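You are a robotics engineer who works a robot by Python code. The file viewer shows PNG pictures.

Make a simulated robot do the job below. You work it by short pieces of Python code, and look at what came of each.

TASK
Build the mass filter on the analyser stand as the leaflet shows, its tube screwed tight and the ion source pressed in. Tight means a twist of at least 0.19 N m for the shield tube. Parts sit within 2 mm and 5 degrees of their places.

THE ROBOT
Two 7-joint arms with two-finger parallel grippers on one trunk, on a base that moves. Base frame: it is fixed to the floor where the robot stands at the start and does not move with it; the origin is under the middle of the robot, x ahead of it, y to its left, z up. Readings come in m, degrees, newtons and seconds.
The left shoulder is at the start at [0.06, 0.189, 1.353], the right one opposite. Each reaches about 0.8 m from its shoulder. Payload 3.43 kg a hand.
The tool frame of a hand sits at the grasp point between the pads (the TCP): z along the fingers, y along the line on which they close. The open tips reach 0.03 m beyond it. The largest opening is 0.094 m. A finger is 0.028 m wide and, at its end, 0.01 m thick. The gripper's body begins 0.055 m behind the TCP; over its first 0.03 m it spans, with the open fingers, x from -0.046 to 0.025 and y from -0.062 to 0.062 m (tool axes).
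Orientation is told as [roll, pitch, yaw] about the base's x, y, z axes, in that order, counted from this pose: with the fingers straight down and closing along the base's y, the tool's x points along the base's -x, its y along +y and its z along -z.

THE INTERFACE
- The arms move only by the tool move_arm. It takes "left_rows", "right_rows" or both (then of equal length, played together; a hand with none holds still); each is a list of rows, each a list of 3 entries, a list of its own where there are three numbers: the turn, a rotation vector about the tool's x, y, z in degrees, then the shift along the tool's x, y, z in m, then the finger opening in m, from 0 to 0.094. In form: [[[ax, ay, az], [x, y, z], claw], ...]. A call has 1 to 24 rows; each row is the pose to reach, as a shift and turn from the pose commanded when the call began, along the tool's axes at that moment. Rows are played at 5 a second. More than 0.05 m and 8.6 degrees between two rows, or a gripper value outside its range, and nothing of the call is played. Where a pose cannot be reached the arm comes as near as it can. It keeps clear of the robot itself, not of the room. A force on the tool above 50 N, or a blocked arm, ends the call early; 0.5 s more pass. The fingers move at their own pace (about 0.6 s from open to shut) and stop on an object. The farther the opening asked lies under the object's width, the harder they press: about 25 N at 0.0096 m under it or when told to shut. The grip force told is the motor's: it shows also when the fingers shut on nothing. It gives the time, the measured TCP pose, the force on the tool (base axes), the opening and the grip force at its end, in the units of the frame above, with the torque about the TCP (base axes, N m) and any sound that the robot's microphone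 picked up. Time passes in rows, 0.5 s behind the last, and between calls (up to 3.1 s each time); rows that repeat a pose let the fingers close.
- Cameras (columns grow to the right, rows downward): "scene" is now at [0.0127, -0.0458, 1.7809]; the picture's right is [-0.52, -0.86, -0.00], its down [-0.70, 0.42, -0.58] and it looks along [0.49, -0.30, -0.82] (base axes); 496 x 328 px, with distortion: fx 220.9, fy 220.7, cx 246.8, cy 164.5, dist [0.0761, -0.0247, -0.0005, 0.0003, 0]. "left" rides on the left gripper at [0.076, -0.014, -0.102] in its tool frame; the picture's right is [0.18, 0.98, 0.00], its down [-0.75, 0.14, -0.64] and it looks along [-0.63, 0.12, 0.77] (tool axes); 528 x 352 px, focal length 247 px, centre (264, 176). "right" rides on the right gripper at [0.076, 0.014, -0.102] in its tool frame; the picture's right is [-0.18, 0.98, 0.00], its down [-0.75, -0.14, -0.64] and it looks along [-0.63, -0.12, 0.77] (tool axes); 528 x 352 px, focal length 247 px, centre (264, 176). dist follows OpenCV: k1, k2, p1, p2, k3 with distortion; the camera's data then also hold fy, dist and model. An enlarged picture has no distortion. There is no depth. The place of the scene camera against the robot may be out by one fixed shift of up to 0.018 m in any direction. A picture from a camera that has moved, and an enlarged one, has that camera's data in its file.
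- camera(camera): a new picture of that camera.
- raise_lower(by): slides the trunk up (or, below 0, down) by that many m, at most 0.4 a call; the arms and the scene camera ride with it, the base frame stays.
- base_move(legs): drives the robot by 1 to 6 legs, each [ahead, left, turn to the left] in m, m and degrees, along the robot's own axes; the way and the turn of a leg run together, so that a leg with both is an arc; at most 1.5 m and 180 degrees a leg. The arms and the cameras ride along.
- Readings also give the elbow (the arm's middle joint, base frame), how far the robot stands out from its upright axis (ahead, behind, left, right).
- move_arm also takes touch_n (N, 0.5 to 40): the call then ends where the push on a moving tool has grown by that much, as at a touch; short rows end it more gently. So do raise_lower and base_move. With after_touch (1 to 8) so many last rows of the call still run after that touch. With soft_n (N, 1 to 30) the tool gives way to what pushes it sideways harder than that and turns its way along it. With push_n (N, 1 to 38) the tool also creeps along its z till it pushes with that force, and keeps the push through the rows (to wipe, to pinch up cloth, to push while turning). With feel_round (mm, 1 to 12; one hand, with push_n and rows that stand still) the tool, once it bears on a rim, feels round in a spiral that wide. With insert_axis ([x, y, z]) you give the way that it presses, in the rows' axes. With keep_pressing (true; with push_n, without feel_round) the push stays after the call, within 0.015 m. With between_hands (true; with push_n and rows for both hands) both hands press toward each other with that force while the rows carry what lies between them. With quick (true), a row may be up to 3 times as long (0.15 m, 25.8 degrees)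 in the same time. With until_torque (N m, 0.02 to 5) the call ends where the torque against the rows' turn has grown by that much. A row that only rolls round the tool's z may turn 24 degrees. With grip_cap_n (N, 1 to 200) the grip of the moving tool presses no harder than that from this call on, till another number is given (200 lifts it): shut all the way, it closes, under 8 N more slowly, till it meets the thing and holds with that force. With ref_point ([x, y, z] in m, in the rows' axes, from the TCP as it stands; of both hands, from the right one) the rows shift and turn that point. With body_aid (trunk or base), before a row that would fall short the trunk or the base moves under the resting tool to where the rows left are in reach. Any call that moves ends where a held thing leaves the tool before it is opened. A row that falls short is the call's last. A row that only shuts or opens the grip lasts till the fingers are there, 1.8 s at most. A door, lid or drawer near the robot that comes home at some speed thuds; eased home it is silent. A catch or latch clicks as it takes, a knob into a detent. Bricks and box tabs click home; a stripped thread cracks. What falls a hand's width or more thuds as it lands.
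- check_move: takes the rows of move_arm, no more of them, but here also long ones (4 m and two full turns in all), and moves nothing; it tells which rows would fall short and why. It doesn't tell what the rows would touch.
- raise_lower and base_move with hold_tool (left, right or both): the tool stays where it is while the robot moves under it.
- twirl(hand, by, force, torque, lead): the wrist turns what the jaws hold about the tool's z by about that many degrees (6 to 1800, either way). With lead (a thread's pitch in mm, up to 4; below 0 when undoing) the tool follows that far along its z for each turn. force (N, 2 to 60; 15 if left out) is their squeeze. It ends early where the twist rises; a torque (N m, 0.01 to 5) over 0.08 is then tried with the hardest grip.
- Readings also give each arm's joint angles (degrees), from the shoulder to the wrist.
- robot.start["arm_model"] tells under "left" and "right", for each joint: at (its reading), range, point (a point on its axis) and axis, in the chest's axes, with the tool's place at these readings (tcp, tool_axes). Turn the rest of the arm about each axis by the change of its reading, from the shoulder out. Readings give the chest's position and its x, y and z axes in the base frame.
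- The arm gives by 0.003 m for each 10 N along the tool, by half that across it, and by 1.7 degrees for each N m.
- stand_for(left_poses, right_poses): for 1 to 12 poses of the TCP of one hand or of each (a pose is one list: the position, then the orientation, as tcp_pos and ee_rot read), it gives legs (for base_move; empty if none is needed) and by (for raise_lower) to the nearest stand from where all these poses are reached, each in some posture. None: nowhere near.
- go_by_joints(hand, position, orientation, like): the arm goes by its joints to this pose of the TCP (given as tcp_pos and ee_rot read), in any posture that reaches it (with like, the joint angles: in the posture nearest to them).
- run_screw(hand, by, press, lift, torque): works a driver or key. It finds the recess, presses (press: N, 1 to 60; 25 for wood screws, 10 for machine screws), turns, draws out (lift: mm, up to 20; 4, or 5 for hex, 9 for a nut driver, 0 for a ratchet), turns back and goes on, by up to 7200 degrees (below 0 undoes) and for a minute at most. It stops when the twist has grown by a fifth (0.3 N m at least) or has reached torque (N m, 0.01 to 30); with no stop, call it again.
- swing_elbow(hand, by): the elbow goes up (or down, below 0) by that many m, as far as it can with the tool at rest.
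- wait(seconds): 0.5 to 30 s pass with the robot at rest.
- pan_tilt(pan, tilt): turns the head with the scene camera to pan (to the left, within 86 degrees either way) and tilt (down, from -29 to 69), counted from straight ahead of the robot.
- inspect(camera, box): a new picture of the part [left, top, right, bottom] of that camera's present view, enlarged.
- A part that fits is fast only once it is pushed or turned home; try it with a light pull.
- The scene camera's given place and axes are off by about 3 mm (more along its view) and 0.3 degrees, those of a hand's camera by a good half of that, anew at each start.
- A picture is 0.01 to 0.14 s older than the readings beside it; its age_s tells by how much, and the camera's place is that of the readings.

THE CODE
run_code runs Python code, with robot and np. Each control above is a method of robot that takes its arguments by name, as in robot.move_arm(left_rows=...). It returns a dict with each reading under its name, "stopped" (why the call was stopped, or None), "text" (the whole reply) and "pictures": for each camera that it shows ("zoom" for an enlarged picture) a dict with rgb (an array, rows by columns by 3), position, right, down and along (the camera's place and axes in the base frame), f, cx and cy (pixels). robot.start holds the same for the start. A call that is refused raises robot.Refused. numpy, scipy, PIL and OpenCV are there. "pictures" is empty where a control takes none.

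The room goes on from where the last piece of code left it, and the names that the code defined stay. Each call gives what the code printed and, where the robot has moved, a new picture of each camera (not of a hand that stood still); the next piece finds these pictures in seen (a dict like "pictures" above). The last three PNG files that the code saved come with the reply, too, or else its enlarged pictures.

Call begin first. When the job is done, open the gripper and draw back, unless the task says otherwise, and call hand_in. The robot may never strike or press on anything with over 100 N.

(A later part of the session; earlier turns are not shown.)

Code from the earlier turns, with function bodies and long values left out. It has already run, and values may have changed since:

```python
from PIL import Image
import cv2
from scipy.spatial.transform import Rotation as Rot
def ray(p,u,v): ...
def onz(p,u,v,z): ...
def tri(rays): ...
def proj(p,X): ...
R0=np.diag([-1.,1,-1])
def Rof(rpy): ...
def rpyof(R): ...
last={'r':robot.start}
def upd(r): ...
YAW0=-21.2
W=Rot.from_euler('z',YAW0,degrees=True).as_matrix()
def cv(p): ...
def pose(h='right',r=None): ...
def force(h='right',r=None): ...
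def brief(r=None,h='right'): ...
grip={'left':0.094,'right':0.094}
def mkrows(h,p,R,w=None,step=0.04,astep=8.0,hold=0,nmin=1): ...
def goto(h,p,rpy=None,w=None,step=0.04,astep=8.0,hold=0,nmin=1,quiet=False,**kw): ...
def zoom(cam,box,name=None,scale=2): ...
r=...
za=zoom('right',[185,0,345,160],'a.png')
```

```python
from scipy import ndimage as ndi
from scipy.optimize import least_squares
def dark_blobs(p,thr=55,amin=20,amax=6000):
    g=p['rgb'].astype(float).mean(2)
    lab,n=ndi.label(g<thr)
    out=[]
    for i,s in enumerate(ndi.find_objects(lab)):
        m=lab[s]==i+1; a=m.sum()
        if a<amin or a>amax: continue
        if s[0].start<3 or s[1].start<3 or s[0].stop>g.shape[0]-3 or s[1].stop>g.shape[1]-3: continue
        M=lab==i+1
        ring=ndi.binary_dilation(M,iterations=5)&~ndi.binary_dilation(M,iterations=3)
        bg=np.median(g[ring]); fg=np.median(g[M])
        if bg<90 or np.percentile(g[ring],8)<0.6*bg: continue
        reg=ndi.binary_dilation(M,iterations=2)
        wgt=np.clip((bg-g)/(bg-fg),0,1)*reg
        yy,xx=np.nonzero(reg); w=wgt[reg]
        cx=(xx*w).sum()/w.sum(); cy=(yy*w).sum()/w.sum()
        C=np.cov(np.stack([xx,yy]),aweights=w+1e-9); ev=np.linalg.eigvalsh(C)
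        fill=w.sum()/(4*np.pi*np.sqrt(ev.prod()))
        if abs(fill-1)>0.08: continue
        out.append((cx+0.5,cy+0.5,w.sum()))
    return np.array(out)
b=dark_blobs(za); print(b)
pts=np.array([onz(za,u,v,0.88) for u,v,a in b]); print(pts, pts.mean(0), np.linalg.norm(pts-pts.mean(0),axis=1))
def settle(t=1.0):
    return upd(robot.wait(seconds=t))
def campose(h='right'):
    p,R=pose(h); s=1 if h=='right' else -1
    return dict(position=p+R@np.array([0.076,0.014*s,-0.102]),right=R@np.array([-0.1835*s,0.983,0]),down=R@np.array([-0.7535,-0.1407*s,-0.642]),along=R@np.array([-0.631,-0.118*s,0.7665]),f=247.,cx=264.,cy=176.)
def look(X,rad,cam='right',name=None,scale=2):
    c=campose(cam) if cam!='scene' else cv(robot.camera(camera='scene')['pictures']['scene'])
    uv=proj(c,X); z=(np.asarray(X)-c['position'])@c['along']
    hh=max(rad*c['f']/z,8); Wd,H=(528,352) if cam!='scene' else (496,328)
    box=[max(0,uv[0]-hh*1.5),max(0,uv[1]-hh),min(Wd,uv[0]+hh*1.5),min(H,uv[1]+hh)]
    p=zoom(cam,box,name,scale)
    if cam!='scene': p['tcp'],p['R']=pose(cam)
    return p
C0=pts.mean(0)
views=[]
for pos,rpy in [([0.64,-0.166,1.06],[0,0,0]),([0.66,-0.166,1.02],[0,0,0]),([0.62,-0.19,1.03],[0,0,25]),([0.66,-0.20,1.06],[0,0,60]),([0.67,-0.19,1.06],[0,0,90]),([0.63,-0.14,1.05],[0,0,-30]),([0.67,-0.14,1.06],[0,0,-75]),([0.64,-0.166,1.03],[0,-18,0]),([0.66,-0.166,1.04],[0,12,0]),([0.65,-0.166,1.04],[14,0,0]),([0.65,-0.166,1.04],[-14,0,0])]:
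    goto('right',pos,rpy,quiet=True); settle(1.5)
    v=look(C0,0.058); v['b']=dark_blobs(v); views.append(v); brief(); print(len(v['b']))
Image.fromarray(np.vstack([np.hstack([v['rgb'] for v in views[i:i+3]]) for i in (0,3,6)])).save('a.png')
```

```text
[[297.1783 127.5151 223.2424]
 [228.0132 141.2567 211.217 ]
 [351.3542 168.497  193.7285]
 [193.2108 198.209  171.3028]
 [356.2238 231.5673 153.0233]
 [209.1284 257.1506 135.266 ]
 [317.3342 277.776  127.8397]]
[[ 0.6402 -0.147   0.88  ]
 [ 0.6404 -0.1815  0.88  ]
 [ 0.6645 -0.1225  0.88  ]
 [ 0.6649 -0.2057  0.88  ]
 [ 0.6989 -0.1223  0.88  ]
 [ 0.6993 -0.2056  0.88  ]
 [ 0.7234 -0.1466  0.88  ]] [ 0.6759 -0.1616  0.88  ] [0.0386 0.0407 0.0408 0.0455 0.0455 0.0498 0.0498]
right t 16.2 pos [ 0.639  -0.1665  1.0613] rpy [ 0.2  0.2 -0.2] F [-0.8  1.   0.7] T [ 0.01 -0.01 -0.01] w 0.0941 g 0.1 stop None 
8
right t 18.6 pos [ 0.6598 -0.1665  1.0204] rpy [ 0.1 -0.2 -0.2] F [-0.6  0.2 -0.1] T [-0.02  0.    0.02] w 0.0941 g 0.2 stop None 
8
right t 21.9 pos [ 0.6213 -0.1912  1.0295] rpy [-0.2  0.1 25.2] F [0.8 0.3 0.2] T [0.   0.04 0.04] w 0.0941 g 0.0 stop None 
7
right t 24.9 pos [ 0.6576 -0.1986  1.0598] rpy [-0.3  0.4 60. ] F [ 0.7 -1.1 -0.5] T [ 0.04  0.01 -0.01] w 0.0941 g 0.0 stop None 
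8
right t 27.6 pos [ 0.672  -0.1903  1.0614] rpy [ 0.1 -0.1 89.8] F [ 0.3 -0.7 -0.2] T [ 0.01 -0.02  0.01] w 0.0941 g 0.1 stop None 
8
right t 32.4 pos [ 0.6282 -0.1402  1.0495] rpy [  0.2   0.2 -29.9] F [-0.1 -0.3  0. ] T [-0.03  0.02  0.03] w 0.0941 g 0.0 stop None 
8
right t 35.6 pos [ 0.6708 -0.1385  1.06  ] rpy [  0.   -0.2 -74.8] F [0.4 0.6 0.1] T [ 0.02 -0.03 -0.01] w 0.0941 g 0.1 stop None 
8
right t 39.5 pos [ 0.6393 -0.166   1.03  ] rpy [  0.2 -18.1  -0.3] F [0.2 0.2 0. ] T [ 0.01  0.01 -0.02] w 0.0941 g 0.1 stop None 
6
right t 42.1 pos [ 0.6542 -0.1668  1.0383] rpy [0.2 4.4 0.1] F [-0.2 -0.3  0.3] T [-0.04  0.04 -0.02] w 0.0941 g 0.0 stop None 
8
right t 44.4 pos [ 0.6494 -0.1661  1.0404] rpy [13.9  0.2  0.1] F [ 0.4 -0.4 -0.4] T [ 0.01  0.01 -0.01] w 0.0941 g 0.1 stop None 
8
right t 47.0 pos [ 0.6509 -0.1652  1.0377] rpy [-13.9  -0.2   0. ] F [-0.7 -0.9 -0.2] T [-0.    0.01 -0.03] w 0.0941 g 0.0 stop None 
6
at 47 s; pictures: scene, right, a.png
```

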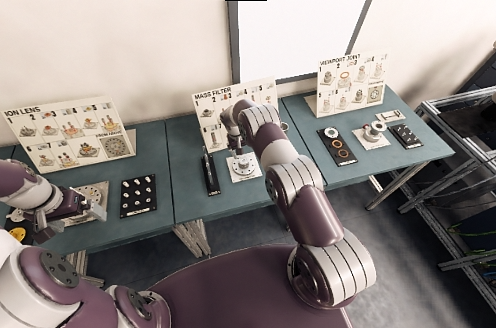

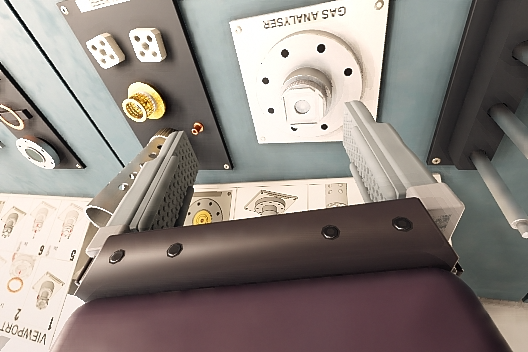

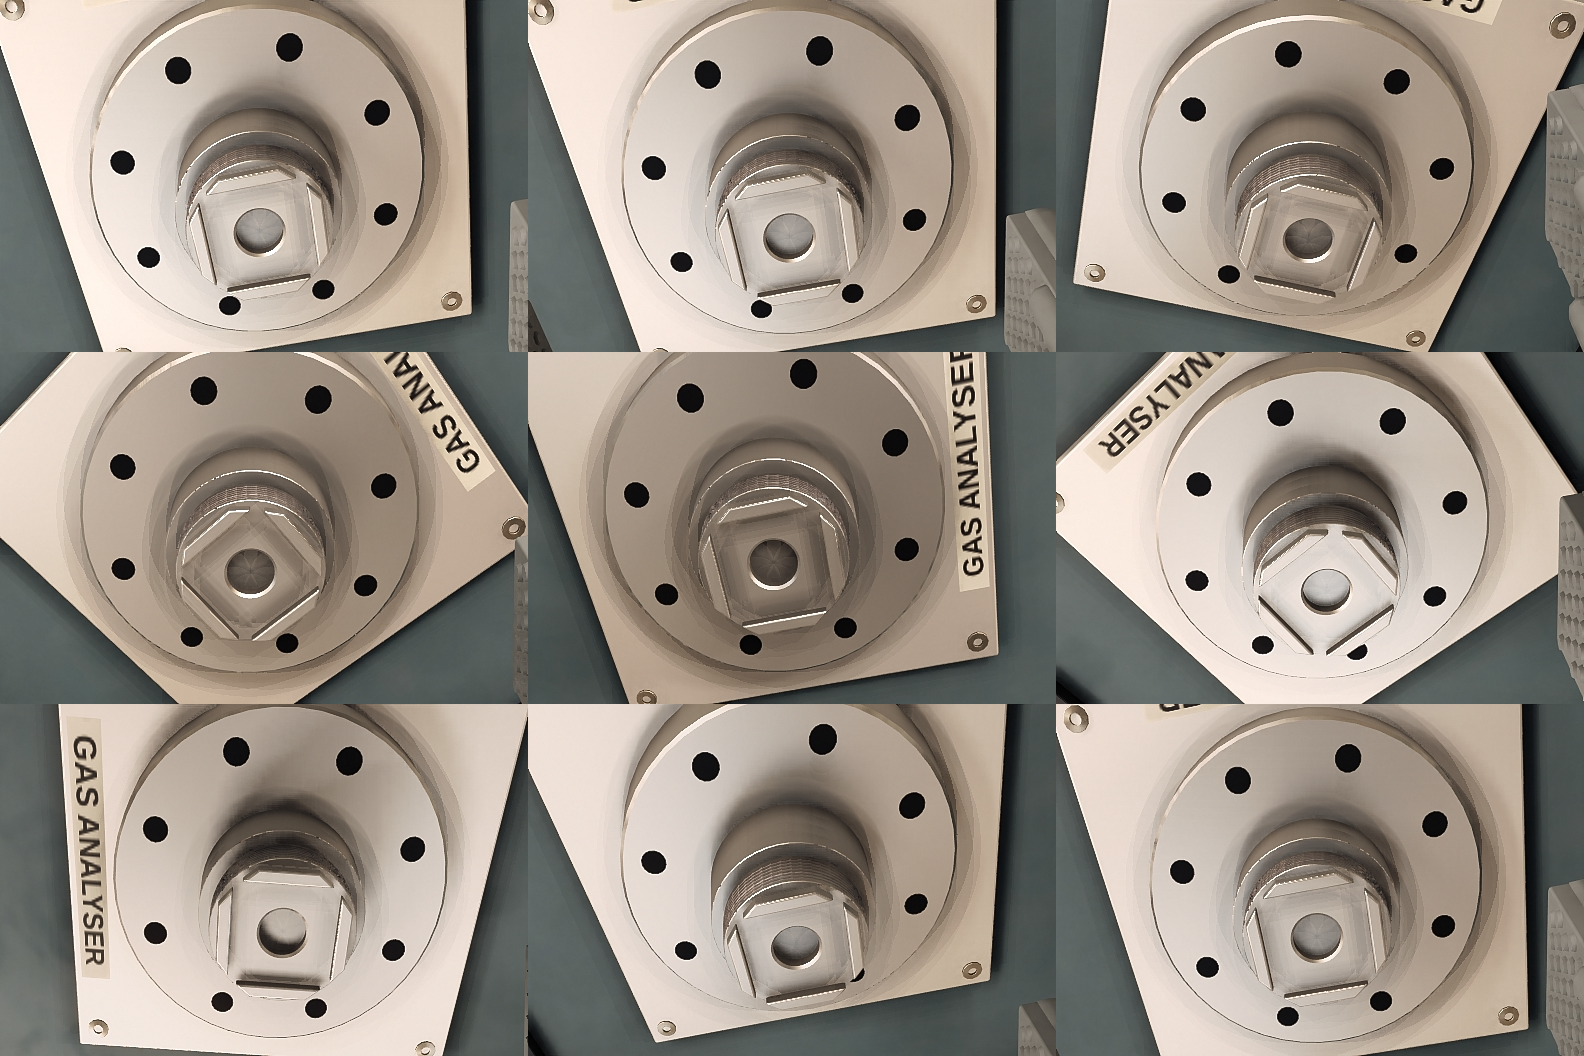

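```python
def corr(p,he):
    # he: 3 shift (camera axes), 3 rotvec (camera axes)
    Rc=np.stack([p['right'],p['down'],p['along']],1)
    U,_,Vt=np.linalg.svd(Rc); Rc=U@Vt
    q=dict(p); q['position']=p['position']+Rc@he[:3]
    Rn=Rc@Rot.from_rotvec(he[3:6]).as_matrix()
    q['right'],q['down'],q['along']=Rn.T
    return q
def holes(c,ang,rad):
    a=ang+np.radians(22.5+45*np.arange(8))
    return np.stack([c[0]+rad*np.cos(a),c[1]+rad*np.sin(a),np.full(8,c[2])],1)
x0=np.r_[np.zeros(6),0.682,-0.164,0.88,0,0.045]
for v in views:
    uv=proj(v,holes(x0[6:9],x0[9],x0[10]))
    v['id']=[int(np.argmin(np.linalg.norm(uv-b[:2],axis=1))) for b in v['b']]
    keep=[]
    for b,i in zip(v['b'],v['id']):
        X=holes(x0[6:9],x0[9],x0[10])[i]; z=(X-v['position'])@v['along']; o,d=ray(v,*b[:2])
        keep.append(b[2]*z**2/v['f']**2*(d@v['along'])/abs(d[2])*1e6)
    v['area']=np.array(keep); v['ok']=v['area']>0.95*np.median(keep)
    print(np.round(keep,1))
def res(x):
    out=[]
    for v in views:
        q=corr(v,x[:6]); H=holes(x[6:9],x[9],x[10])[v['id']]
        z=(H-q['position'])@q['along']
        out.append((((proj(q,H)-v['b'][:,:2])*z[:,None]/v['f']*1000)[v['ok']]).ravel())
    return np.concatenate(out)
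s=least_squares(res,x0,x_scale=1e-3); print(s.x[:3]*1000,np.degrees(s.x[3:6]),s.x[6:9],np.degrees(s.x[9]),s.x[10], 'rms mm',np.sqrt(np.mean(s.fun**2)))
i=0
for v in views:
    n=v['ok'].sum(); e=s.fun[i:i+2*n].reshape(-1,2); i+=2*n; print(e.mean(0),e.std(0))
```

```text
[50.4 49.9 50.  49.4 50.1 49.2 49.6 49.4]
[49.8 49.4 49.5 48.7 49.4 48.3 49.  46.7]
[50.  50.1 49.5 49.8 49.6 50.  49.6]
[50.5 50.8 50.4 50.7 50.2 50.2 50.5 51.1]
[50.3 50.2 50.3 50.1 50.1 49.8 50.5 50.9]
[49.7 49.8 49.2 49.5 48.8 49.  48.3 31.9]
[49.8 49.9 49.2 49.2 48.8 49.1 48.6 48.8]
[50.3 49.7 50.1 48.9 49.6 48.8]
[50.6 50.3 50.3 49.6 50.2 49.3 50.  49.3]
[50.  49.6 49.7 49.1 49.7 48.9 49.4 49.3]
[49.6 49.2 49.6 48.4 48.1 49. ]
[ 0.1364 -0.8623 -5.4123] [-0.1875 -0.3336  0.6258] [ 0.6824 -0.1645  0.8763] -0.4512626407518352 0.04627259636685962 rms mm 0.6025803729883208
[ 0.3385 -0.2898] [0.0542 0.0523]
[ 0.0181 -0.352 ] [0.0425 0.0476]
[ 0.9466 -0.3668] [0.0525 0.0816]
[-0.1594  0.4517] [0.0609 0.1099]
[ 0.0657 -0.3606] [0.0892 0.0394]
[-0.1457  0.2221] [0.0408 0.0635]
[ 0.0108 -0.2266] [0.0911 0.0535]
[0.3195 0.4429] [0.0803 0.0987]
[-0.0179  1.8573] [0.1475 0.1834]
[-0.6153 -0.7787] [0.0422 0.062 ]
[-0.7714 -0.7343] [0.1599 0.09  ]
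at 47 s; pictures: none, as the robot has not moved
```

```python
def pnp(v,H,uv,prior_rot=None):
    def f(x):
        q=corr(v,x); z=(H-q['position'])@q['along']
        e=((proj(q,H)-uv)*z[:,None]/v['f']/0.00003).ravel()
        if prior_rot: e=np.r_[e,x[3:]/np.radians(prior_rot)]
        return e
    s=least_squares(f,np.zeros(6),x_scale=1e-3); return s.x,np.sqrt(np.mean(s.fun**2))*0.03
for v in views:
    H=holes([0.6824,-0.1645,0.88],np.radians(-0.3),0.045)[v['id']][v['ok']]
    x,e=pnp(v,H,v['b'][v['ok'],:2]); q=corr(v,x)
    # where the flange centre would be if the reading were right
    Rq=np.stack([q['right'],q['down'],q['along']],1); Rv=np.stack([v['right'],v['down'],v['along']],1)
    c=v['position']+Rv@Rq.T@(np.array([0.6824,-0.1645,0.88])-q['position'])
    print(np.round(rpyof(v['R'])),np.round(v['tcp'],3),np.round(x[:3]*1000,1),np.round(np.degrees(x[3:]),2),round(e,3),c, np.round(Rot.from_matrix(Rv@Rq.T).as_rotvec(degrees=True),2))
    print('     cam in tool',v['R'].T@(v['position']-v['tcp']),v['R'].T@v['along'])
```

```text
[ 0.  0. -0.] [ 0.639 -0.166  1.061] [1.5 0.5 0.3] [ 0.14 -0.42  0.45] 0.009 [ 0.6824 -0.1645  0.8802] [ 0.01 -0.14  0.62]
     cam in tool [ 0.0746  0.0139 -0.1022] [-0.6327 -0.1175  0.7654]
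[ 0. -0. -0.] [ 0.66  -0.166  1.02 ] [ 0.9  0.4 -0.9] [ 0.13 -0.4   0.44] 0.006 [ 0.6832 -0.1644  0.8793] [-0.   -0.13  0.59]
     cam in tool [ 0.0751  0.0139 -0.1025] [-0.6322 -0.1184  0.7657]
[-0.  0. 25.] [ 0.621 -0.191  1.03 ] [ 1.1  1.2 -0.2] [ 0.1  -0.25  0.39] 0.009 [ 0.682  -0.1649  0.8793] [-0.03 -0.11  0.46]
     cam in tool [ 0.0752  0.0142 -0.1022] [-0.6311 -0.1196  0.7664]
[-0.  0. 60.] [ 0.658 -0.199  1.06 ] [-0.1  0.4  0.9] [ 0.02 -0.24  0.46] 0.013 [ 0.6814 -0.1647  0.8804] [-0.06 -0.1   0.51]
     cam in tool [ 0.076   0.0134 -0.1028] [-0.6317 -0.1203  0.7659]
[ 0. -0. 90.] [ 0.672 -0.19   1.061] [ 0.2 -0.2 -0.6] [ 0.04 -0.32  0.48] 0.008 [ 0.6821 -0.1636  0.8798] [ 0.03 -0.07  0.57]
     cam in tool [ 0.0765  0.0129 -0.1018] [-0.6337 -0.1158  0.7648]
[  0.   0. -30.] [ 0.628 -0.14   1.05 ] [ 1.   1.2 -0. ] [ 0.06 -0.38  0.37] 0.005 [ 0.6822 -0.1636  0.8794] [ 0.01 -0.08  0.53]
     cam in tool [ 0.0755  0.0152 -0.102 ] [-0.6313 -0.116   0.7667]
[  0.  -0. -75.] [ 0.671 -0.139  1.06 ] [ 1.1 -0.  -0.6] [ 0.05 -0.4   0.4 ] 0.006 [ 0.6826 -0.1651  0.8796] [-0.04 -0.05  0.56]
     cam in tool [ 0.076   0.0147 -0.1021] [-0.6309 -0.1175  0.767 ]
[  0. -18.  -0.] [ 0.639 -0.166  1.03 ] [1.8 0.4 0.3] [ 0.06 -0.47  0.34] 0.008 [ 0.682  -0.165   0.8799] [-0.05 -0.09  0.57]
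     cam in tool [ 0.0747  0.0129 -0.1029] [-0.6311 -0.1202  0.7663]
[0. 4. 0.] [ 0.654 -0.167  1.038] [0.4 1.6 0.8] [-0.01 -0.29  0.44] 0.008 [ 0.6807 -0.1638  0.8797] [-0.02  0.02  0.52]
     cam in tool [ 0.0773  0.0148 -0.103 ] [-0.6299 -0.119   0.7676]
[14.  0.  0.] [ 0.649 -0.166  1.04 ] [-0.1 -0.8 -0.8] [-0.02 -0.35  0.41] 0.002 [ 0.6839 -0.1636  0.88  ] [ 0.01 -0.11  0.53]
     cam in tool [ 0.0736  0.0146 -0.1018] [-0.6305 -0.1196  0.767 ]
[-14.  -0.   0.] [ 0.651 -0.165  1.038] [ 0.3  0.6 -1. ] [ 0.19 -0.45  0.5 ] 0.008 [ 0.6831 -0.1638  0.8791] [-0.01 -0.03  0.7 ]
     cam in tool [ 0.0755  0.0136 -0.1026] [-0.632  -0.1157  0.7662]
at 47 s; pictures: none, as the robot has not moved
```

```python
def camR(p): 
    Rc=np.stack([p['right'],p['down'],p['along']],1); U,_,Vt=np.linalg.svd(Rc); return U@Vt
def setpose(p,pos,Rc):
    q=dict(p); q['position']=np.array(pos); q['right'],q['down'],q['along']=Rc.T; return q
ANG=np.radians(0.25)
rel=[]
for v in views:
    H=holes([0,0,0],ANG,0.045)[v['id']][v['ok']]
    x,e=pnp(v,H+[0.6824,-0.1645,0.88],v['b'][v['ok'],:2]); q=corr(v,x)
    rel.append((q['position']-[0.6824,-0.1645,0.88],camR(q)))
# fit: true cam = tcp pose * T ; flange at c, scale s
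def f(x,src):
    out=[]
    for v,(p,Rq) in zip(views,rel):
        if src=='tcp': o,Rr=v['tcp'],v['R']
        else: o,Rr=v['position'],camR(v)
        e=o+Rr@x[:3]-(x[3:6]+p)
        out.append(e)
    return np.concatenate(out)
for src in ('tcp','cam'):
    s=least_squares(f,np.zeros(6),args=(src,)); print(src,s.x,'rms',s.fun.std()*1000); print(np.round(s.fun.reshape(-1,3)*1000,2))
Rt=Rot.from_matrix([v['R'].T@Rq for v,(p,Rq) in zip(views,rel)]); m=Rt.mean(); print(m.as_matrix()); print(np.round((m.inv()*Rt).as_rotvec(degrees=True),2))
Rt2=Rot.from_matrix([camR(v).T@Rq for v,(p,Rq) in zip(views,rel)]); m2=Rt2.mean(); print(m2.as_rotvec(degrees=True)); print(np.round((m2.inv()*Rt2).as_rotvec(degrees=True),2))
```

```text
tcp [ 0.0765  0.0136 -0.1004  0.6808 -0.1646  0.8775] rms 0.5369673337967639
[[-1.   -0.36  0.59]
 [ 0.48 -0.11 -0.64]
 [-0.2  -1.   -0.33]
 [-0.41 -0.11  0.44]
 [ 0.16  0.85  0.77]
 [-0.65  0.12  0.08]
 [ 0.39 -0.08  0.3 ]
 [-0.06  0.54 -0.74]
 [ 0.54 -0.23 -0.48]
 [-0.33  0.36  0.72]
 [ 1.08  0.02 -0.71]]
cam [-0.0005  0.0003 -0.0005  0.6818 -0.1646  0.8801] rms 0.5500512040488582
[[-0.32 -0.56  0.37]
 [ 0.61 -0.33 -0.5 ]
 [-0.32 -0.44 -0.52]
 [-0.68 -0.2   0.87]
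 [ 0.4   0.55  0.17]
 [-0.37  0.69 -0.34]
 [ 0.09 -0.18 -0.04]
 [-0.48 -0.66  0.04]
 [-1.2   0.51  0.21]
 [ 1.39  0.42  0.19]
 [ 0.88  0.21 -0.45]]
[[-0.184  -0.754  -0.6306]
 [ 0.9829 -0.1412 -0.118 ]
 [-0.0001 -0.6416  0.7671]]
[[-0.01 -0.02 -0.07]
 [ 0.   -0.05 -0.11]
 [ 0.04  0.02  0.05]
 [-0.09  0.    0.1 ]
 [-0.15  0.2   0.01]
 [ 0.03  0.09 -0.04]
 [ 0.04 -0.02  0.04]
 [ 0.03 -0.12  0.01]
 [ 0.03 -0.03 -0.01]
 [ 0.1  -0.12  0.01]
 [-0.01  0.05  0.01]]
[ 0.0708 -0.0023  0.0158]
[[ 0.07 -0.07  0.01]
 [ 0.06 -0.04  0.  ]
 [ 0.02  0.1  -0.05]
 [-0.05  0.12  0.02]
 [-0.03  0.04  0.04]
 [-0.01 -0.03 -0.07]
 [-0.02 -0.04 -0.03]
 [ 0.02 -0.    0.03]
 [-0.09  0.04 -0.02]
 [ 0.03 -0.02 -0.03]
 [-0.01 -0.09  0.09]]
at 47 s; pictures: none, as the robot has not moved
```

```python
C=np.array([0.6818,-0.1646,0.880])   # flange top centre
T_tc=np.array([0.0763,0.0138,-0.1015]); R_tc=m.as_matrix()
HOL=holes(C,ANG,0.045)
def locate(v,thr=55,verbose=False):
    b=dark_blobs(v,thr=thr)
    if len(b)==0: return None
    uv=proj(v,HOL); ids=[];keep=[]
    for bb in b:
        dd=np.linalg.norm(uv-bb[:2],axis=1); i=int(np.argmin(dd)); X=HOL[i]; z=(X-v['position'])@v['along']; o,d=ray(v,*bb[:2])
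        a=bb[2]*z**2/v['f']**2*(d@v['along'])/abs(d[2])*1e6
        if dd[i]*z/v['f']<0.006 and 46<a<54: ids.append(i); keep.append((bb[0],bb[1],a))
    if len(ids)<3: 
        print('locate: only',len(ids)); return None
    keep=np.array(keep); ok=keep[:,2]>0.965*np.median(keep[:,2])
    x,e=pnp(v,HOL[ids][ok],keep[ok,:2],prior_rot=0.12)
    if verbose: print('locate n',ok.sum(),'shift',np.round(x[:3]*1000,2),'rot',np.round(np.degrees(x[3:]),2),'err',round(e,3))
    q=corr(v,x); q['n']=int(ok.sum()); q['err']=e
    q['R']=camR(q)@R_tc.T; q['tcp']=q['position']-q['R']@T_tc
    return q
def samepose(p,q):
    p=dict(p)
    for k in ('position','right','down','along','tcp','R'): p[k]=q[k]
    return p
def circ(c,r,n=72,a0=0,a1=360,R=np.eye(3)):
    a=np.radians(np.linspace(a0,a1,n)); return np.asarray(c)+np.stack([r*np.cos(a),r*np.sin(a),0*a],1)@R.T
def overlay(p,curves=(),name='a.png',scale=2,pts=(),gamma=1.0):
    im=cv2.resize(p['rgb'],None,fx=scale,fy=scale,interpolation=cv2.INTER_CUBIC)
    if gamma!=1: im=(255*(im/255.)**gamma).astype(np.uint8)
    cols=[(255,0,0),(0,255,0),(0,128,255),(255,0,255),(255,255,0),(0,255,255)]
    for i,c in enumerate(curves):
        uv=proj(p,c)*scale-0.5
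        cv2.polylines(im,[np.round(uv*16).astype(np.int32)],False,cols[i%6],1,cv2.LINE_AA,4)
    for X in pts:
        u,v=proj(p,X)*scale; cv2.drawMarker(im,(int(u),int(v)),(255,0,0),cv2.MARKER_CROSS,12,1)
    if name: Image.fromarray(im).save(name)
    return im
def rect(p,c,half,z=None,n=800,grid=0.005,name=None):
    # top view: image up = +x, image left = +y
    z=c[2] if z is None else z
    s=(np.arange(n)+0.5)/n*2*half-half
    X=np.stack(np.broadcast_arrays(c[0]-s[:,None],c[1]-s[None,:],z),-1)
    uv=proj(p,X)-0.5
    im=cv2.remap(p['rgb'],uv[...,0].astype(np.float32),uv[...,1].astype(np.float32),cv2.INTER_CUBIC)
    if grid:
        o=im.copy()
        for k in range(-int(half/grid),int(half/grid)+1):
            t=int(round(n/2+k*grid/half*n/2)); col=(255,0,0) if k==0 else (0,120,255)
            cv2.line(o,(t,0),(t,n),col,1); cv2.line(o,(0,t),(n,t),col,1)
        im=cv2.addWeighted(im,0.6,o,0.4,0)
    if name: Image.fromarray(im).save(name)
    return im
goto('right',[0.655,-0.166,0.99],[0,0,0]); settle(1.5)
v=locate(look(C,0.062),verbose=True)
d1=samepose(look(C+[0,0,0.04],0.028,name='a.png'),v)
goto('right',[0.60,-0.166,0.97],[0,-15,0]); settle(1.5)
v2=locate(look(C,0.062),verbose=True)
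d2=samepose(look(C+[0,0,0.035],0.03,name='b.png'),v2)
```

```text
right t 47.9 pos [ 0.654  -0.1688  0.9882] rpy [-0.3  0.2  0.1] F [ 0.2  0.1 -0.3] T [-0.01 -0.    0.01] w 0.0941 g 0.1 stop None 
locate n 6 shift [-0.77  1.37 -1.46] rot [ 0.05  0.   -0.08] err 0.007
right t 50.2 pos [ 0.5997 -0.1655  0.9719] rpy [ -0.  -14.9  -0.2] F [ 0.6 -0.3  0.3] T [-0.01  0.01 -0.01] w 0.0941 g 0.2 stop None 
locate n 6 shift [ 0.33  1.11 -0.16] rot [ 0.03 -0.05  0.03] err 0.014
at 52 s; pictures: scene, right, a.png, b.png
```

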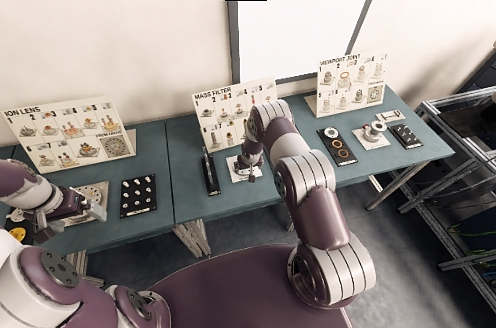

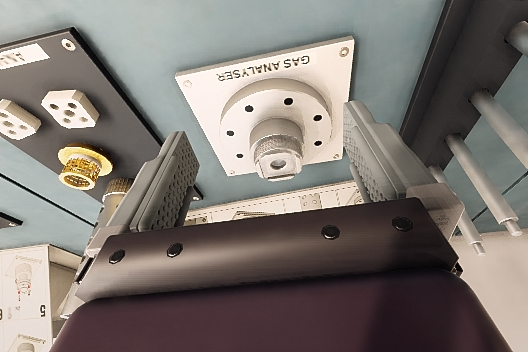

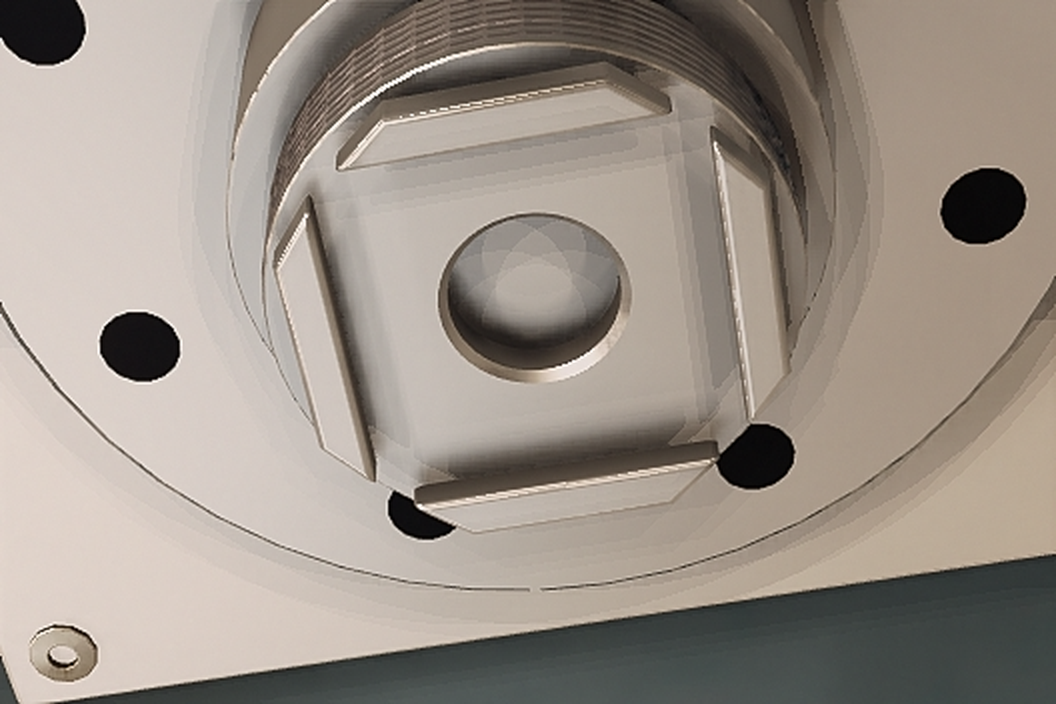

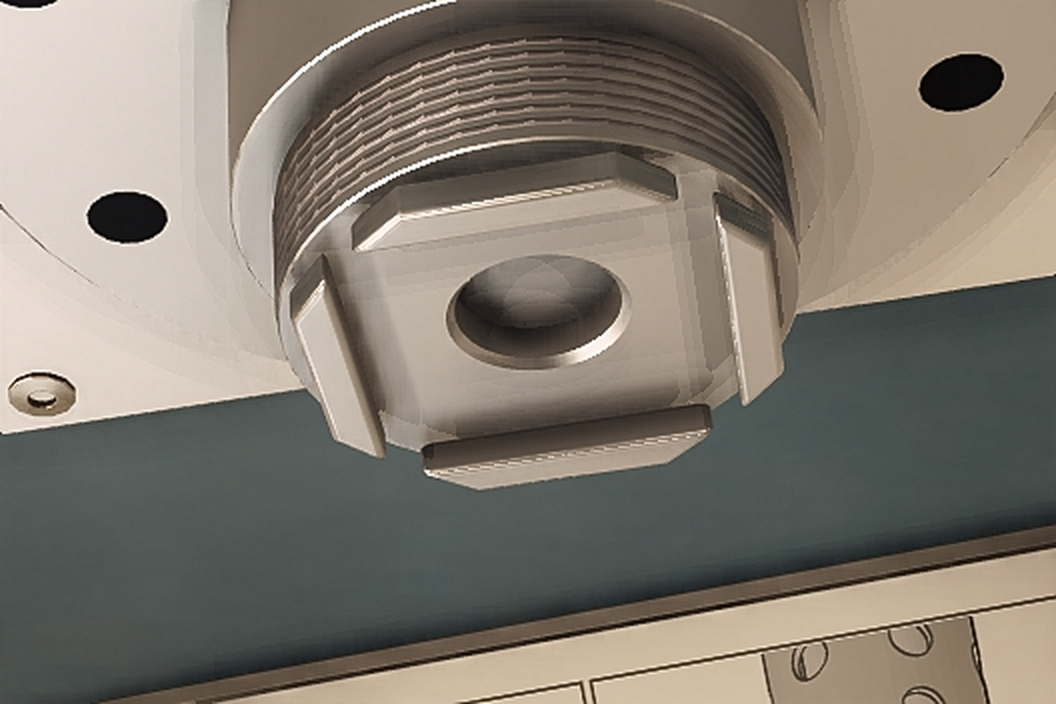

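```python
def T2(a,pa,b,pb,s=2):
    X,e=tri([ray(a,pa[0]/s,pa[1]/s),ray(b,pb[0]/s,pb[1]/s)]); return X,round(e[0]*1000,2)
def fitcirc(obs,c0,r0,s=2,fix=None):
    # obs: list of (pic, [(u,v),...]); horizontal circle
    def f(x):
        c=x[:3].copy(); r=x[3]; out=[]
        for p,pts in obs:
            for u,v in pts:
                X=onz(p,u/s,v/s,c[2]); out.append((np.linalg.norm(X[:2]-c[:2])-r)*1000)
        if fix:
            for k,val in fix.items(): out.append((x[k]-val)*1e5)
        return out
    q=least_squares(f,np.r_[c0,r0],x_scale=1e-3); return q.x,np.round(q.fun,2)
x,e=fitcirc([(d1,[(439,297),(535,213),(631,297),(535,383)]),(d2,[(446,318),(545,254),(632,305),(535,369)])],C+[0,0,0.04],0.008); print(x-np.r_[C,0],e)
for a,b in [((415,491),(423,448)),((717,444),(709,408)),((478,532),(482,489)),((675,504),(668,463)),((752,420),(745,404)),((383,121),(398,213)),((600,83),(609,178)),((339,168),(357,249)),((670,111),(677,198))]:
    X,e=T2(d1,a,d2,b); print((X-C)*1000,e)
top=x[2]
overlay(d2,[circ([C[0],C[1],top],x[3]),circ([C[0],C[1],top],0.021),circ([C[0],C[1],top-0.012],0.021),circ([C[0],C[1],top-0.012],0.024),circ([C[0],C[1],top-0.004],0.0065)],'a.png')
rect(d1,[C[0],C[1],top+0.003],0.025,name='b.png')
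```

```text
[ 0.0001 -0.      0.0334  0.008 ] [-0.04  0.02 -0.03  0.02  0.03 -0.01  0.02 -0.01]
[ 16.6478 -13.1525  33.9771] 0.1
[16.2779 13.2094 34.4118] 0.04
[19.5652 -8.2392 37.402 ] 0.03
[19.801   8.8899 37.3102] 0.09
[12.5873 16.3533 37.1644] 0.02
[-19.331   -8.9415  36.4406] 0.02
[-19.2746   8.0206  36.1937] 0.0
[-16.2988 -12.9654  36.9436] 0.05
[-16.3034  13.0396  36.8107] 0.03
at 52 s; pictures: a.png, b.png
```

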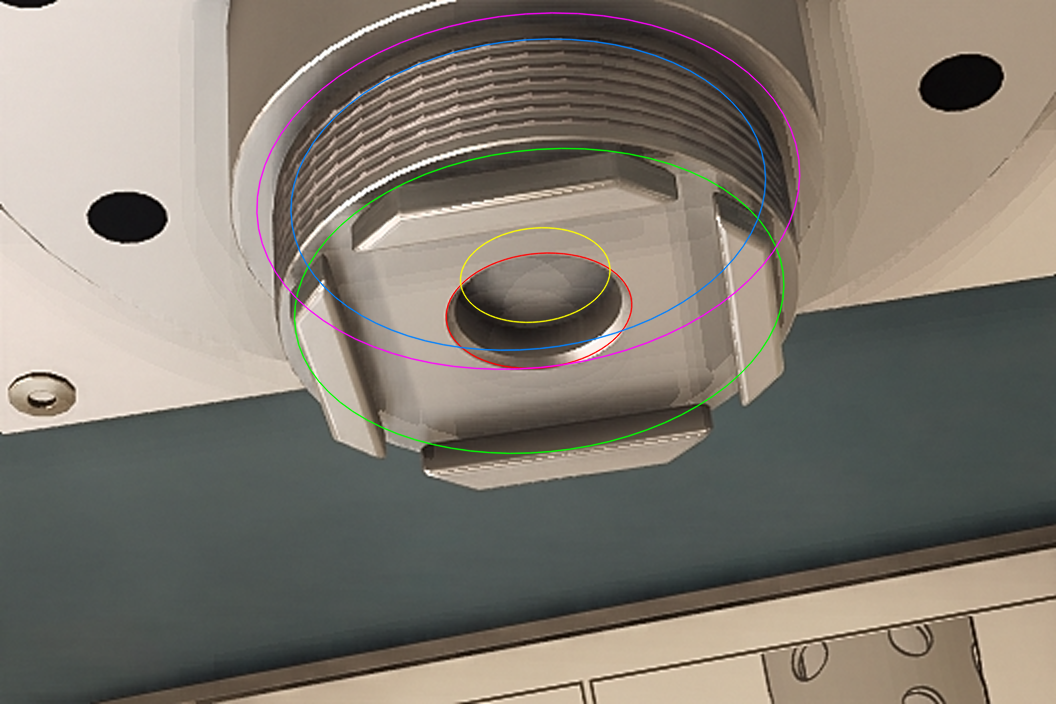

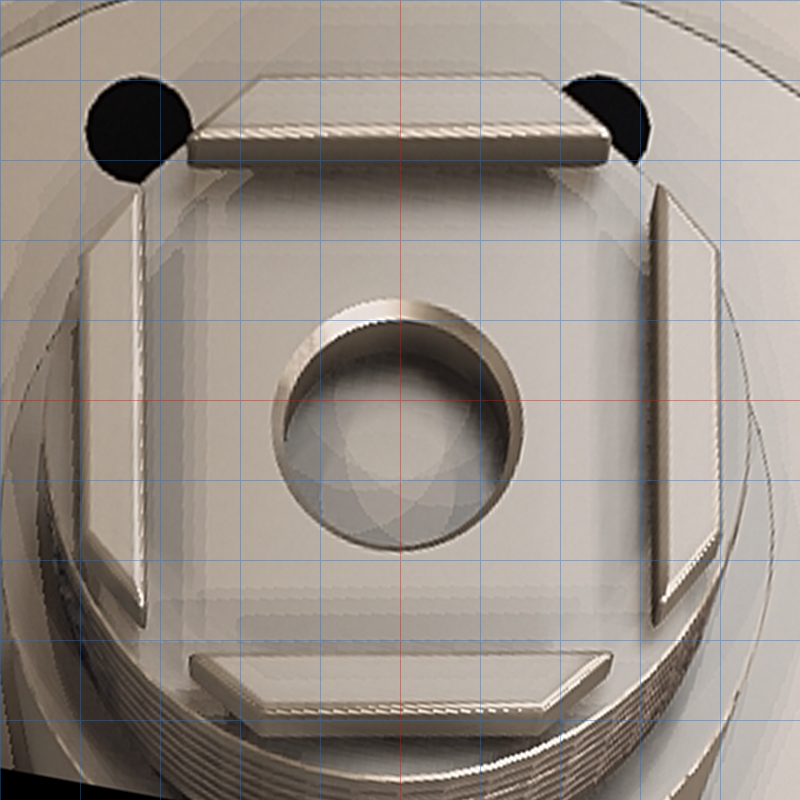

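```python
ZB=C[2]+0.0334
def survey(targets,tag):
    settle(1.5)
    v=locate(look(C,0.062),verbose=True)
    out={}
    for k,(X,rad) in targets.items():
        p=look(X,rad); out[k]=samepose(p,v) if v else p
    return out
TG={'cup':([0.722,-0.321,0.87],0.022),'spA':([0.615,-0.341,0.87],0.028),'spB':([0.612,-0.404,0.87],0.028),'ion':([0.676,-0.379,0.885],0.036),'tube':([0.75,-0.385,0.93],0.095)}
goto('right',[0.60,-0.20,1.06],[0,0,0])
goto('right',[0.61,-0.28,1.06],[0,0,0])
s1=survey(TG,'1')
def sheet(ps,name,cols=3,scale=1):
    ims=[p if isinstance(p,np.ndarray) else p['rgb'] for p in ps]
    while len(ims)%cols: ims.append(np.zeros_like(ims[0]))
    im=np.vstack([np.hstack(ims[i:i+cols]) for i in range(0,len(ims),cols)])
    if scale!=1: im=cv2.resize(im,None,fx=scale,fy=scale,interpolation=cv2.INTER_CUBIC)
    Image.fromarray(im).save(name)
sheet(s1.values(),'a.png')
```

```text
right t 52.7 pos [ 0.6012 -0.2003  1.058 ] rpy [ 0.3 -0.6 -0.2] F [-0.   0.9  0.4] T [-0.04 -0.01  0.  ] w 0.0941 g 0.0 stop None 
right t 53.8 pos [ 0.6113 -0.2801  1.0611] rpy [-0.2  0.3  0.4] F [-0.4 -0.1  0.8] T [-0.02  0.   -0.03] w 0.0941 g 0.0 stop None 
locate n 5 shift [2.84 0.51 0.28] rot [-0.02 -0.03  0.07] err 0.006
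at 55 s; pictures: scene, right, a.png
```

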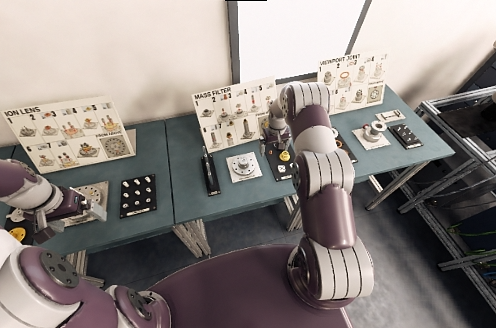

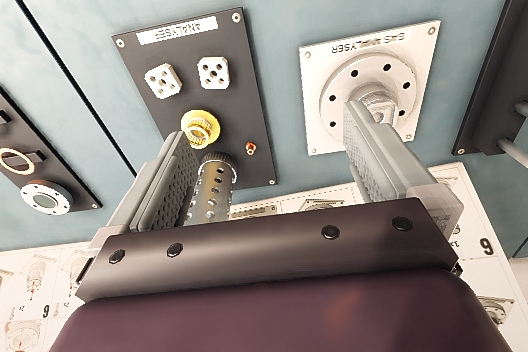

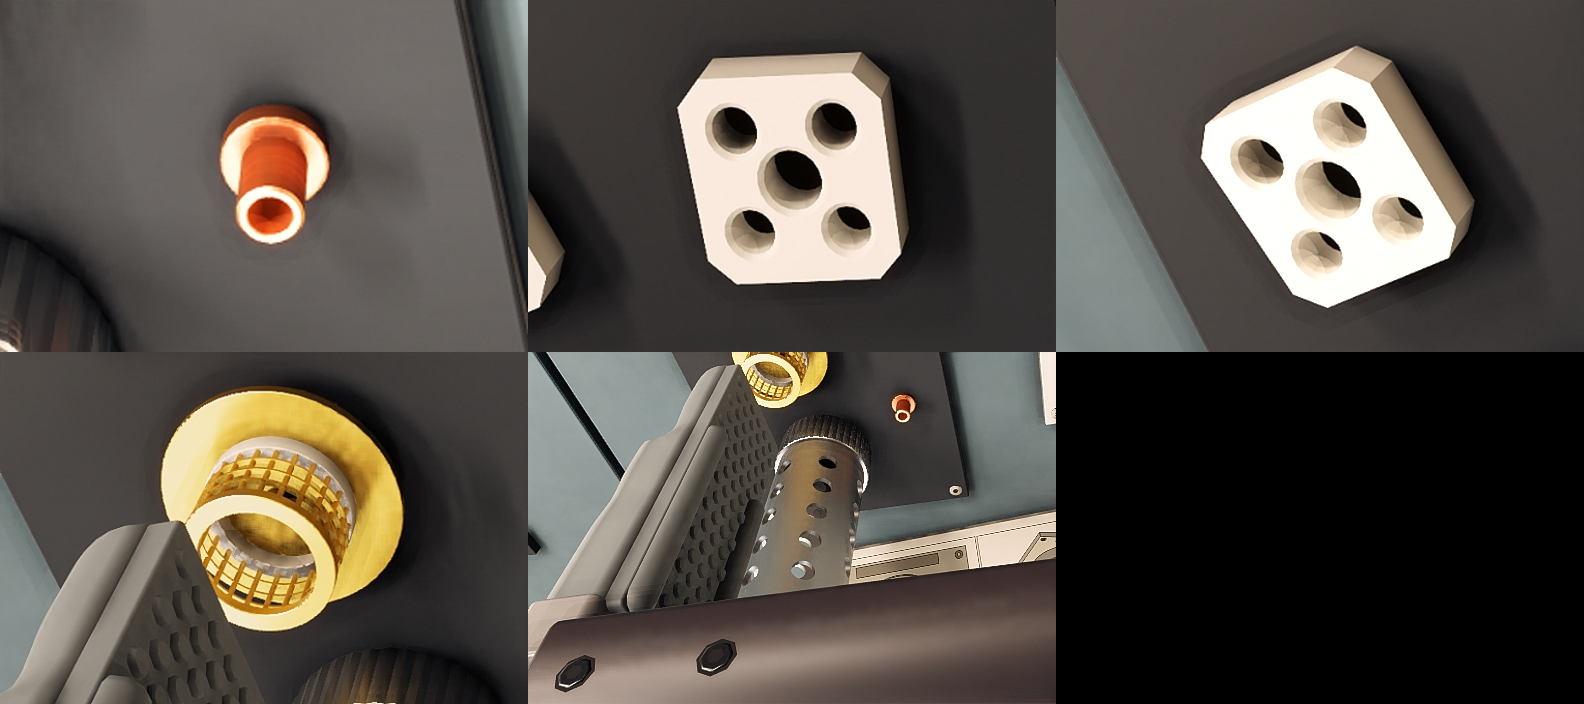

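```python
goto('right',[0.71,-0.31,1.09],[0,0,0])
s2=survey(TG,'2')
sheet(s2.values(),'a.png')
goto('right',[0.66,-0.29,1.07],[0,0,-70])
s3=survey(TG,'3')
sheet(s3.values(),'b.png')
```

```text
right t 56.2 pos [ 0.6665 -0.2991  1.0783] rpy [-0.3  0.5 -0.2] F [ 0.4 -1.   0. ] T [-0.02 -0.02  0.03] w 0.0941 g 0.1 stop None ['right hand out of reach, approached as far as the arm can: row 2 (row 2: joint 6 at its end (1 is at the shoulder); short by 0.008 m and 0.0 degrees)']
locate n 6 shift [ 3.46 -1.29  0.11] rot [ 0.08 -0.04  0.  ] err 0.009
right t 59.9 pos [ 0.6592 -0.2897  1.0699] rpy [  0.2   0.1 -70.1] F [ 0.4 -0.6  0.3] T [-0.   -0.02  0.  ] w 0.0941 g 0.0 stop None 
Traceback (most recent call last):
  File "code16", line 6, in <module>
    s3=survey(TG,'3')
  File "code15", line 5, in survey
    v=locate(look(C,0.062),verbose=True)
             ~~~~^^^^^^^^^
  File "code9", line 37, in look
    p=zoom(cam,box,name,scale)
  File "code7", line 36, in zoom
    r=upd(robot.inspect(camera=cam,box=[int(round(b)) for b in box])) if False else robot.inspect(camera=cam,box=[int(round(b)) for b in box])
                                                                                    ~~~~~~~~~~~~~^^^^^^^^^^^^^^^^^^^^^^^^^^^^^^^^^^^^^^^^^^^^^
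Refused: -20 is not a number from 0 to 352
at 61 s; pictures: scene, right, a.png
```

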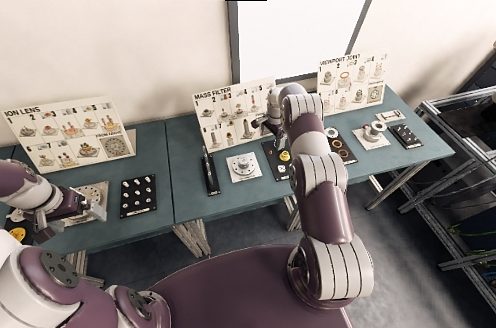

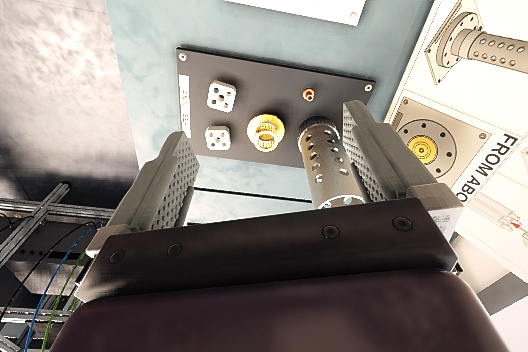

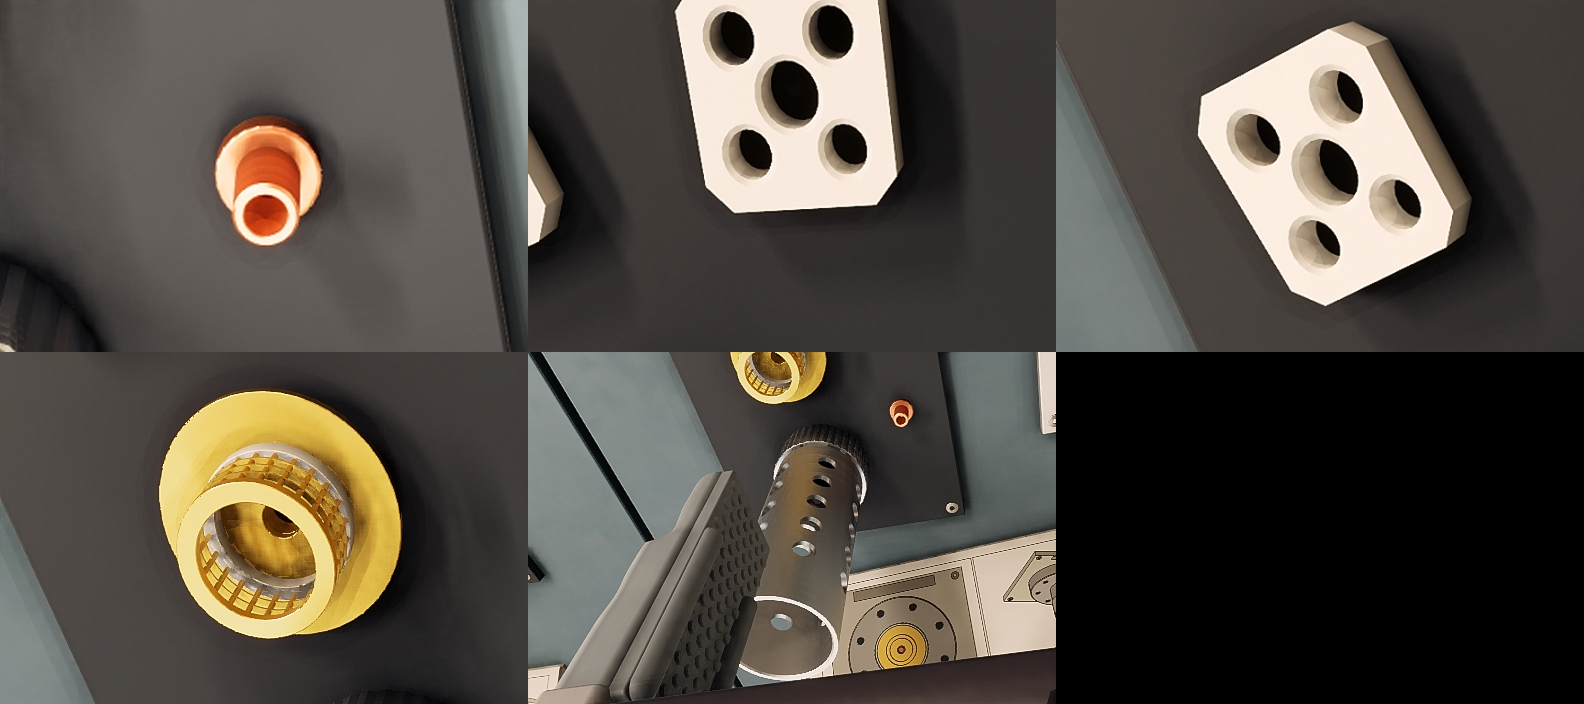

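```python
s3={k:look(X,rad) for k,(X,rad) in TG.items()}
sheet(s3.values(),'a.png')
goto('left',[0.42,0.36,1.15],[0,0,-110])
print(last['r']['text'])
```

```text
left t 65.2 pos [0.4201 0.3599 1.149 ] rpy [   0.2   -0.2 -109.8] F [ 0.1  0.3 -0.2] T [0.04 0.01 0.01] w 0.0941 g 0.0 stop None 
clock: 65.2
left_tcp_pos: [0.5218, 0.1836, 1.149]
left_ee_rot: [0.2, -0.2, -131.0]
left_force: [0.2, 0.2, -0.2]
left_torque: [0.04, 0.0, 0.01]
left_width: 0.0941
left_grip_force: 0.0
left_joint angles: [30.1, 22.6, 23.7, 109.3, 0.6, 24.3, -140.2]
left_elbow: [0.3763, 0.1628, 1.5847]
right_tcp_pos: [0.5105, -0.5073, 1.0713]
right_ee_rot: [0.2, 0.2, -91.1]
right_force: [-0.1, -0.5, -0.1]
right_torque: [-0.02, -0.01, 0.0]
right_width: 0.0941
right_grip_force: 0.0
right_joint angles: [10.4, 73.0, -0.9, 56.4, 0.4, 51.3, 59.2]
right_elbow: [0.3088, -0.3831, 1.4205]
left joints allow a turn about the tool's z of: [30.0, -310.0]
trunk travel left (down, up): [-0.928, 0.062]
robot x, y, heading: [0.0544, -0.0237, -21.3]
stands out: [0.664, 0.26, 0.463, 0.336]
chest position: [0.0588, -0.0225, 1.3556]
chest axes: [[0.9315, -0.3636, -0.0022], [0.3636, 0.9315, -0.0002], [0.0022, -0.0006, 1.0]]
head pan, tilt: [-15.0, 56.1]
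at 65 s; pictures: scene, left, a.png
```

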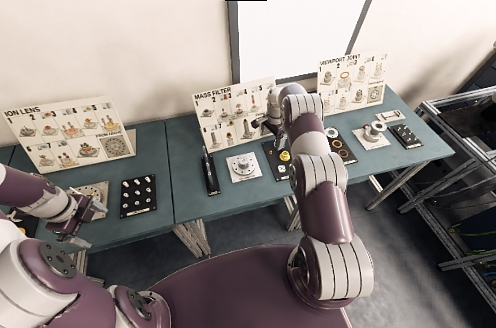

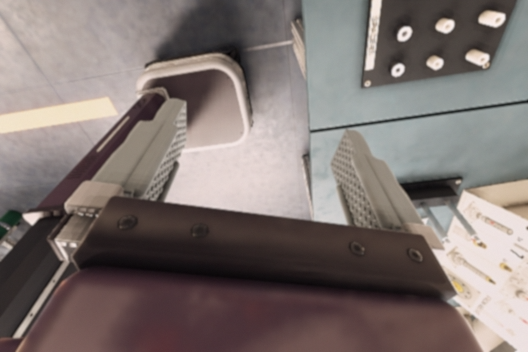

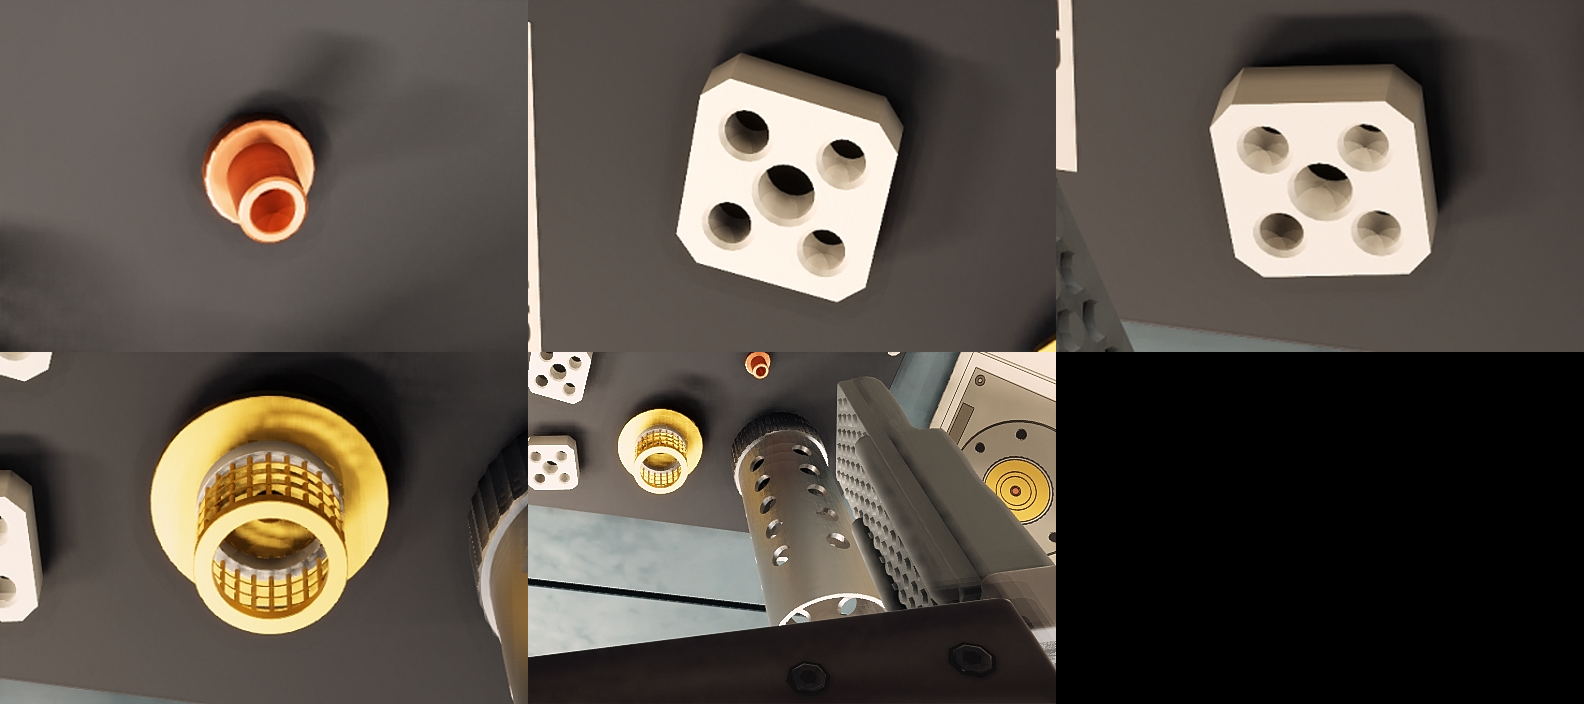

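```python
L=cv(seen['left'])
for z in (0.0,0.15,0.3): print('base front',z,onz(L,250,110,z),onz(L,238,56,z))
print('bench edge',onz(L,305,60,0.855),onz(L,312,200,0.855))
print('legs',onz(L,293,30,0.0),onz(L,303,170,0.0))
def T3(key,pts,off):
    X,e=tri([ray(s[key],u-off[0],v-off[1]) for s,(u,v) in zip((s1,s2,s3),pts) if u is not None]); return X,np.round(np.array(e)*1000,2)
print('cup top',T3('cup',[(270,214),(265.5,214),(272.5,209.5)],(0,0)))
print('spA c',T3('spA',[(790,178),(787,93),(783.5,194)],(528,0)))
print('spB c',T3('spB',[(1328.5,189),(1325,172),(1320,191)],(1056,0)))
print('ion top',T3('ion',[(262,562),(258.5,559.5),(270.5,567)],(0,352)))
for k,pts,off in (('spA',[[(738,283),(735,212),(838,302)],[(881,278),(876,205),(865,289)]],(528,0)),):
    pass
```

```text
base front 0.0 [ 0.2689 -0.1305  0.    ] [0.2655 0.1443 0.    ]
base front 0.15 [ 0.2885 -0.0625  0.15  ] [0.2855 0.1794 0.15  ]
base front 0.3 [0.3081 0.0056 0.3   ] [0.3055 0.2145 0.3   ]
bench edge [0.4778 0.3232 0.855 ] [0.4782 0.0194 0.855 ]
legs [ 0.5296  0.2102 -0.    ] [ 0.5285 -0.5931  0.    ]
cup top (array([ 0.7218, -0.3185,  0.8829]), array([1.54, 0.82, 2.29]))
spA c (array([ 0.6154, -0.3387,  0.8775]), array([1.64, 1.  , 2.57]))
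spB c (array([ 0.6141, -0.3997,  0.8771]), array([1.54, 0.91, 2.4 ]))
ion top (array([ 0.6777, -0.3754,  0.9011]), array([1.75, 0.85, 2.59]))
at 65 s; pictures: none, as the robot has not moved
```

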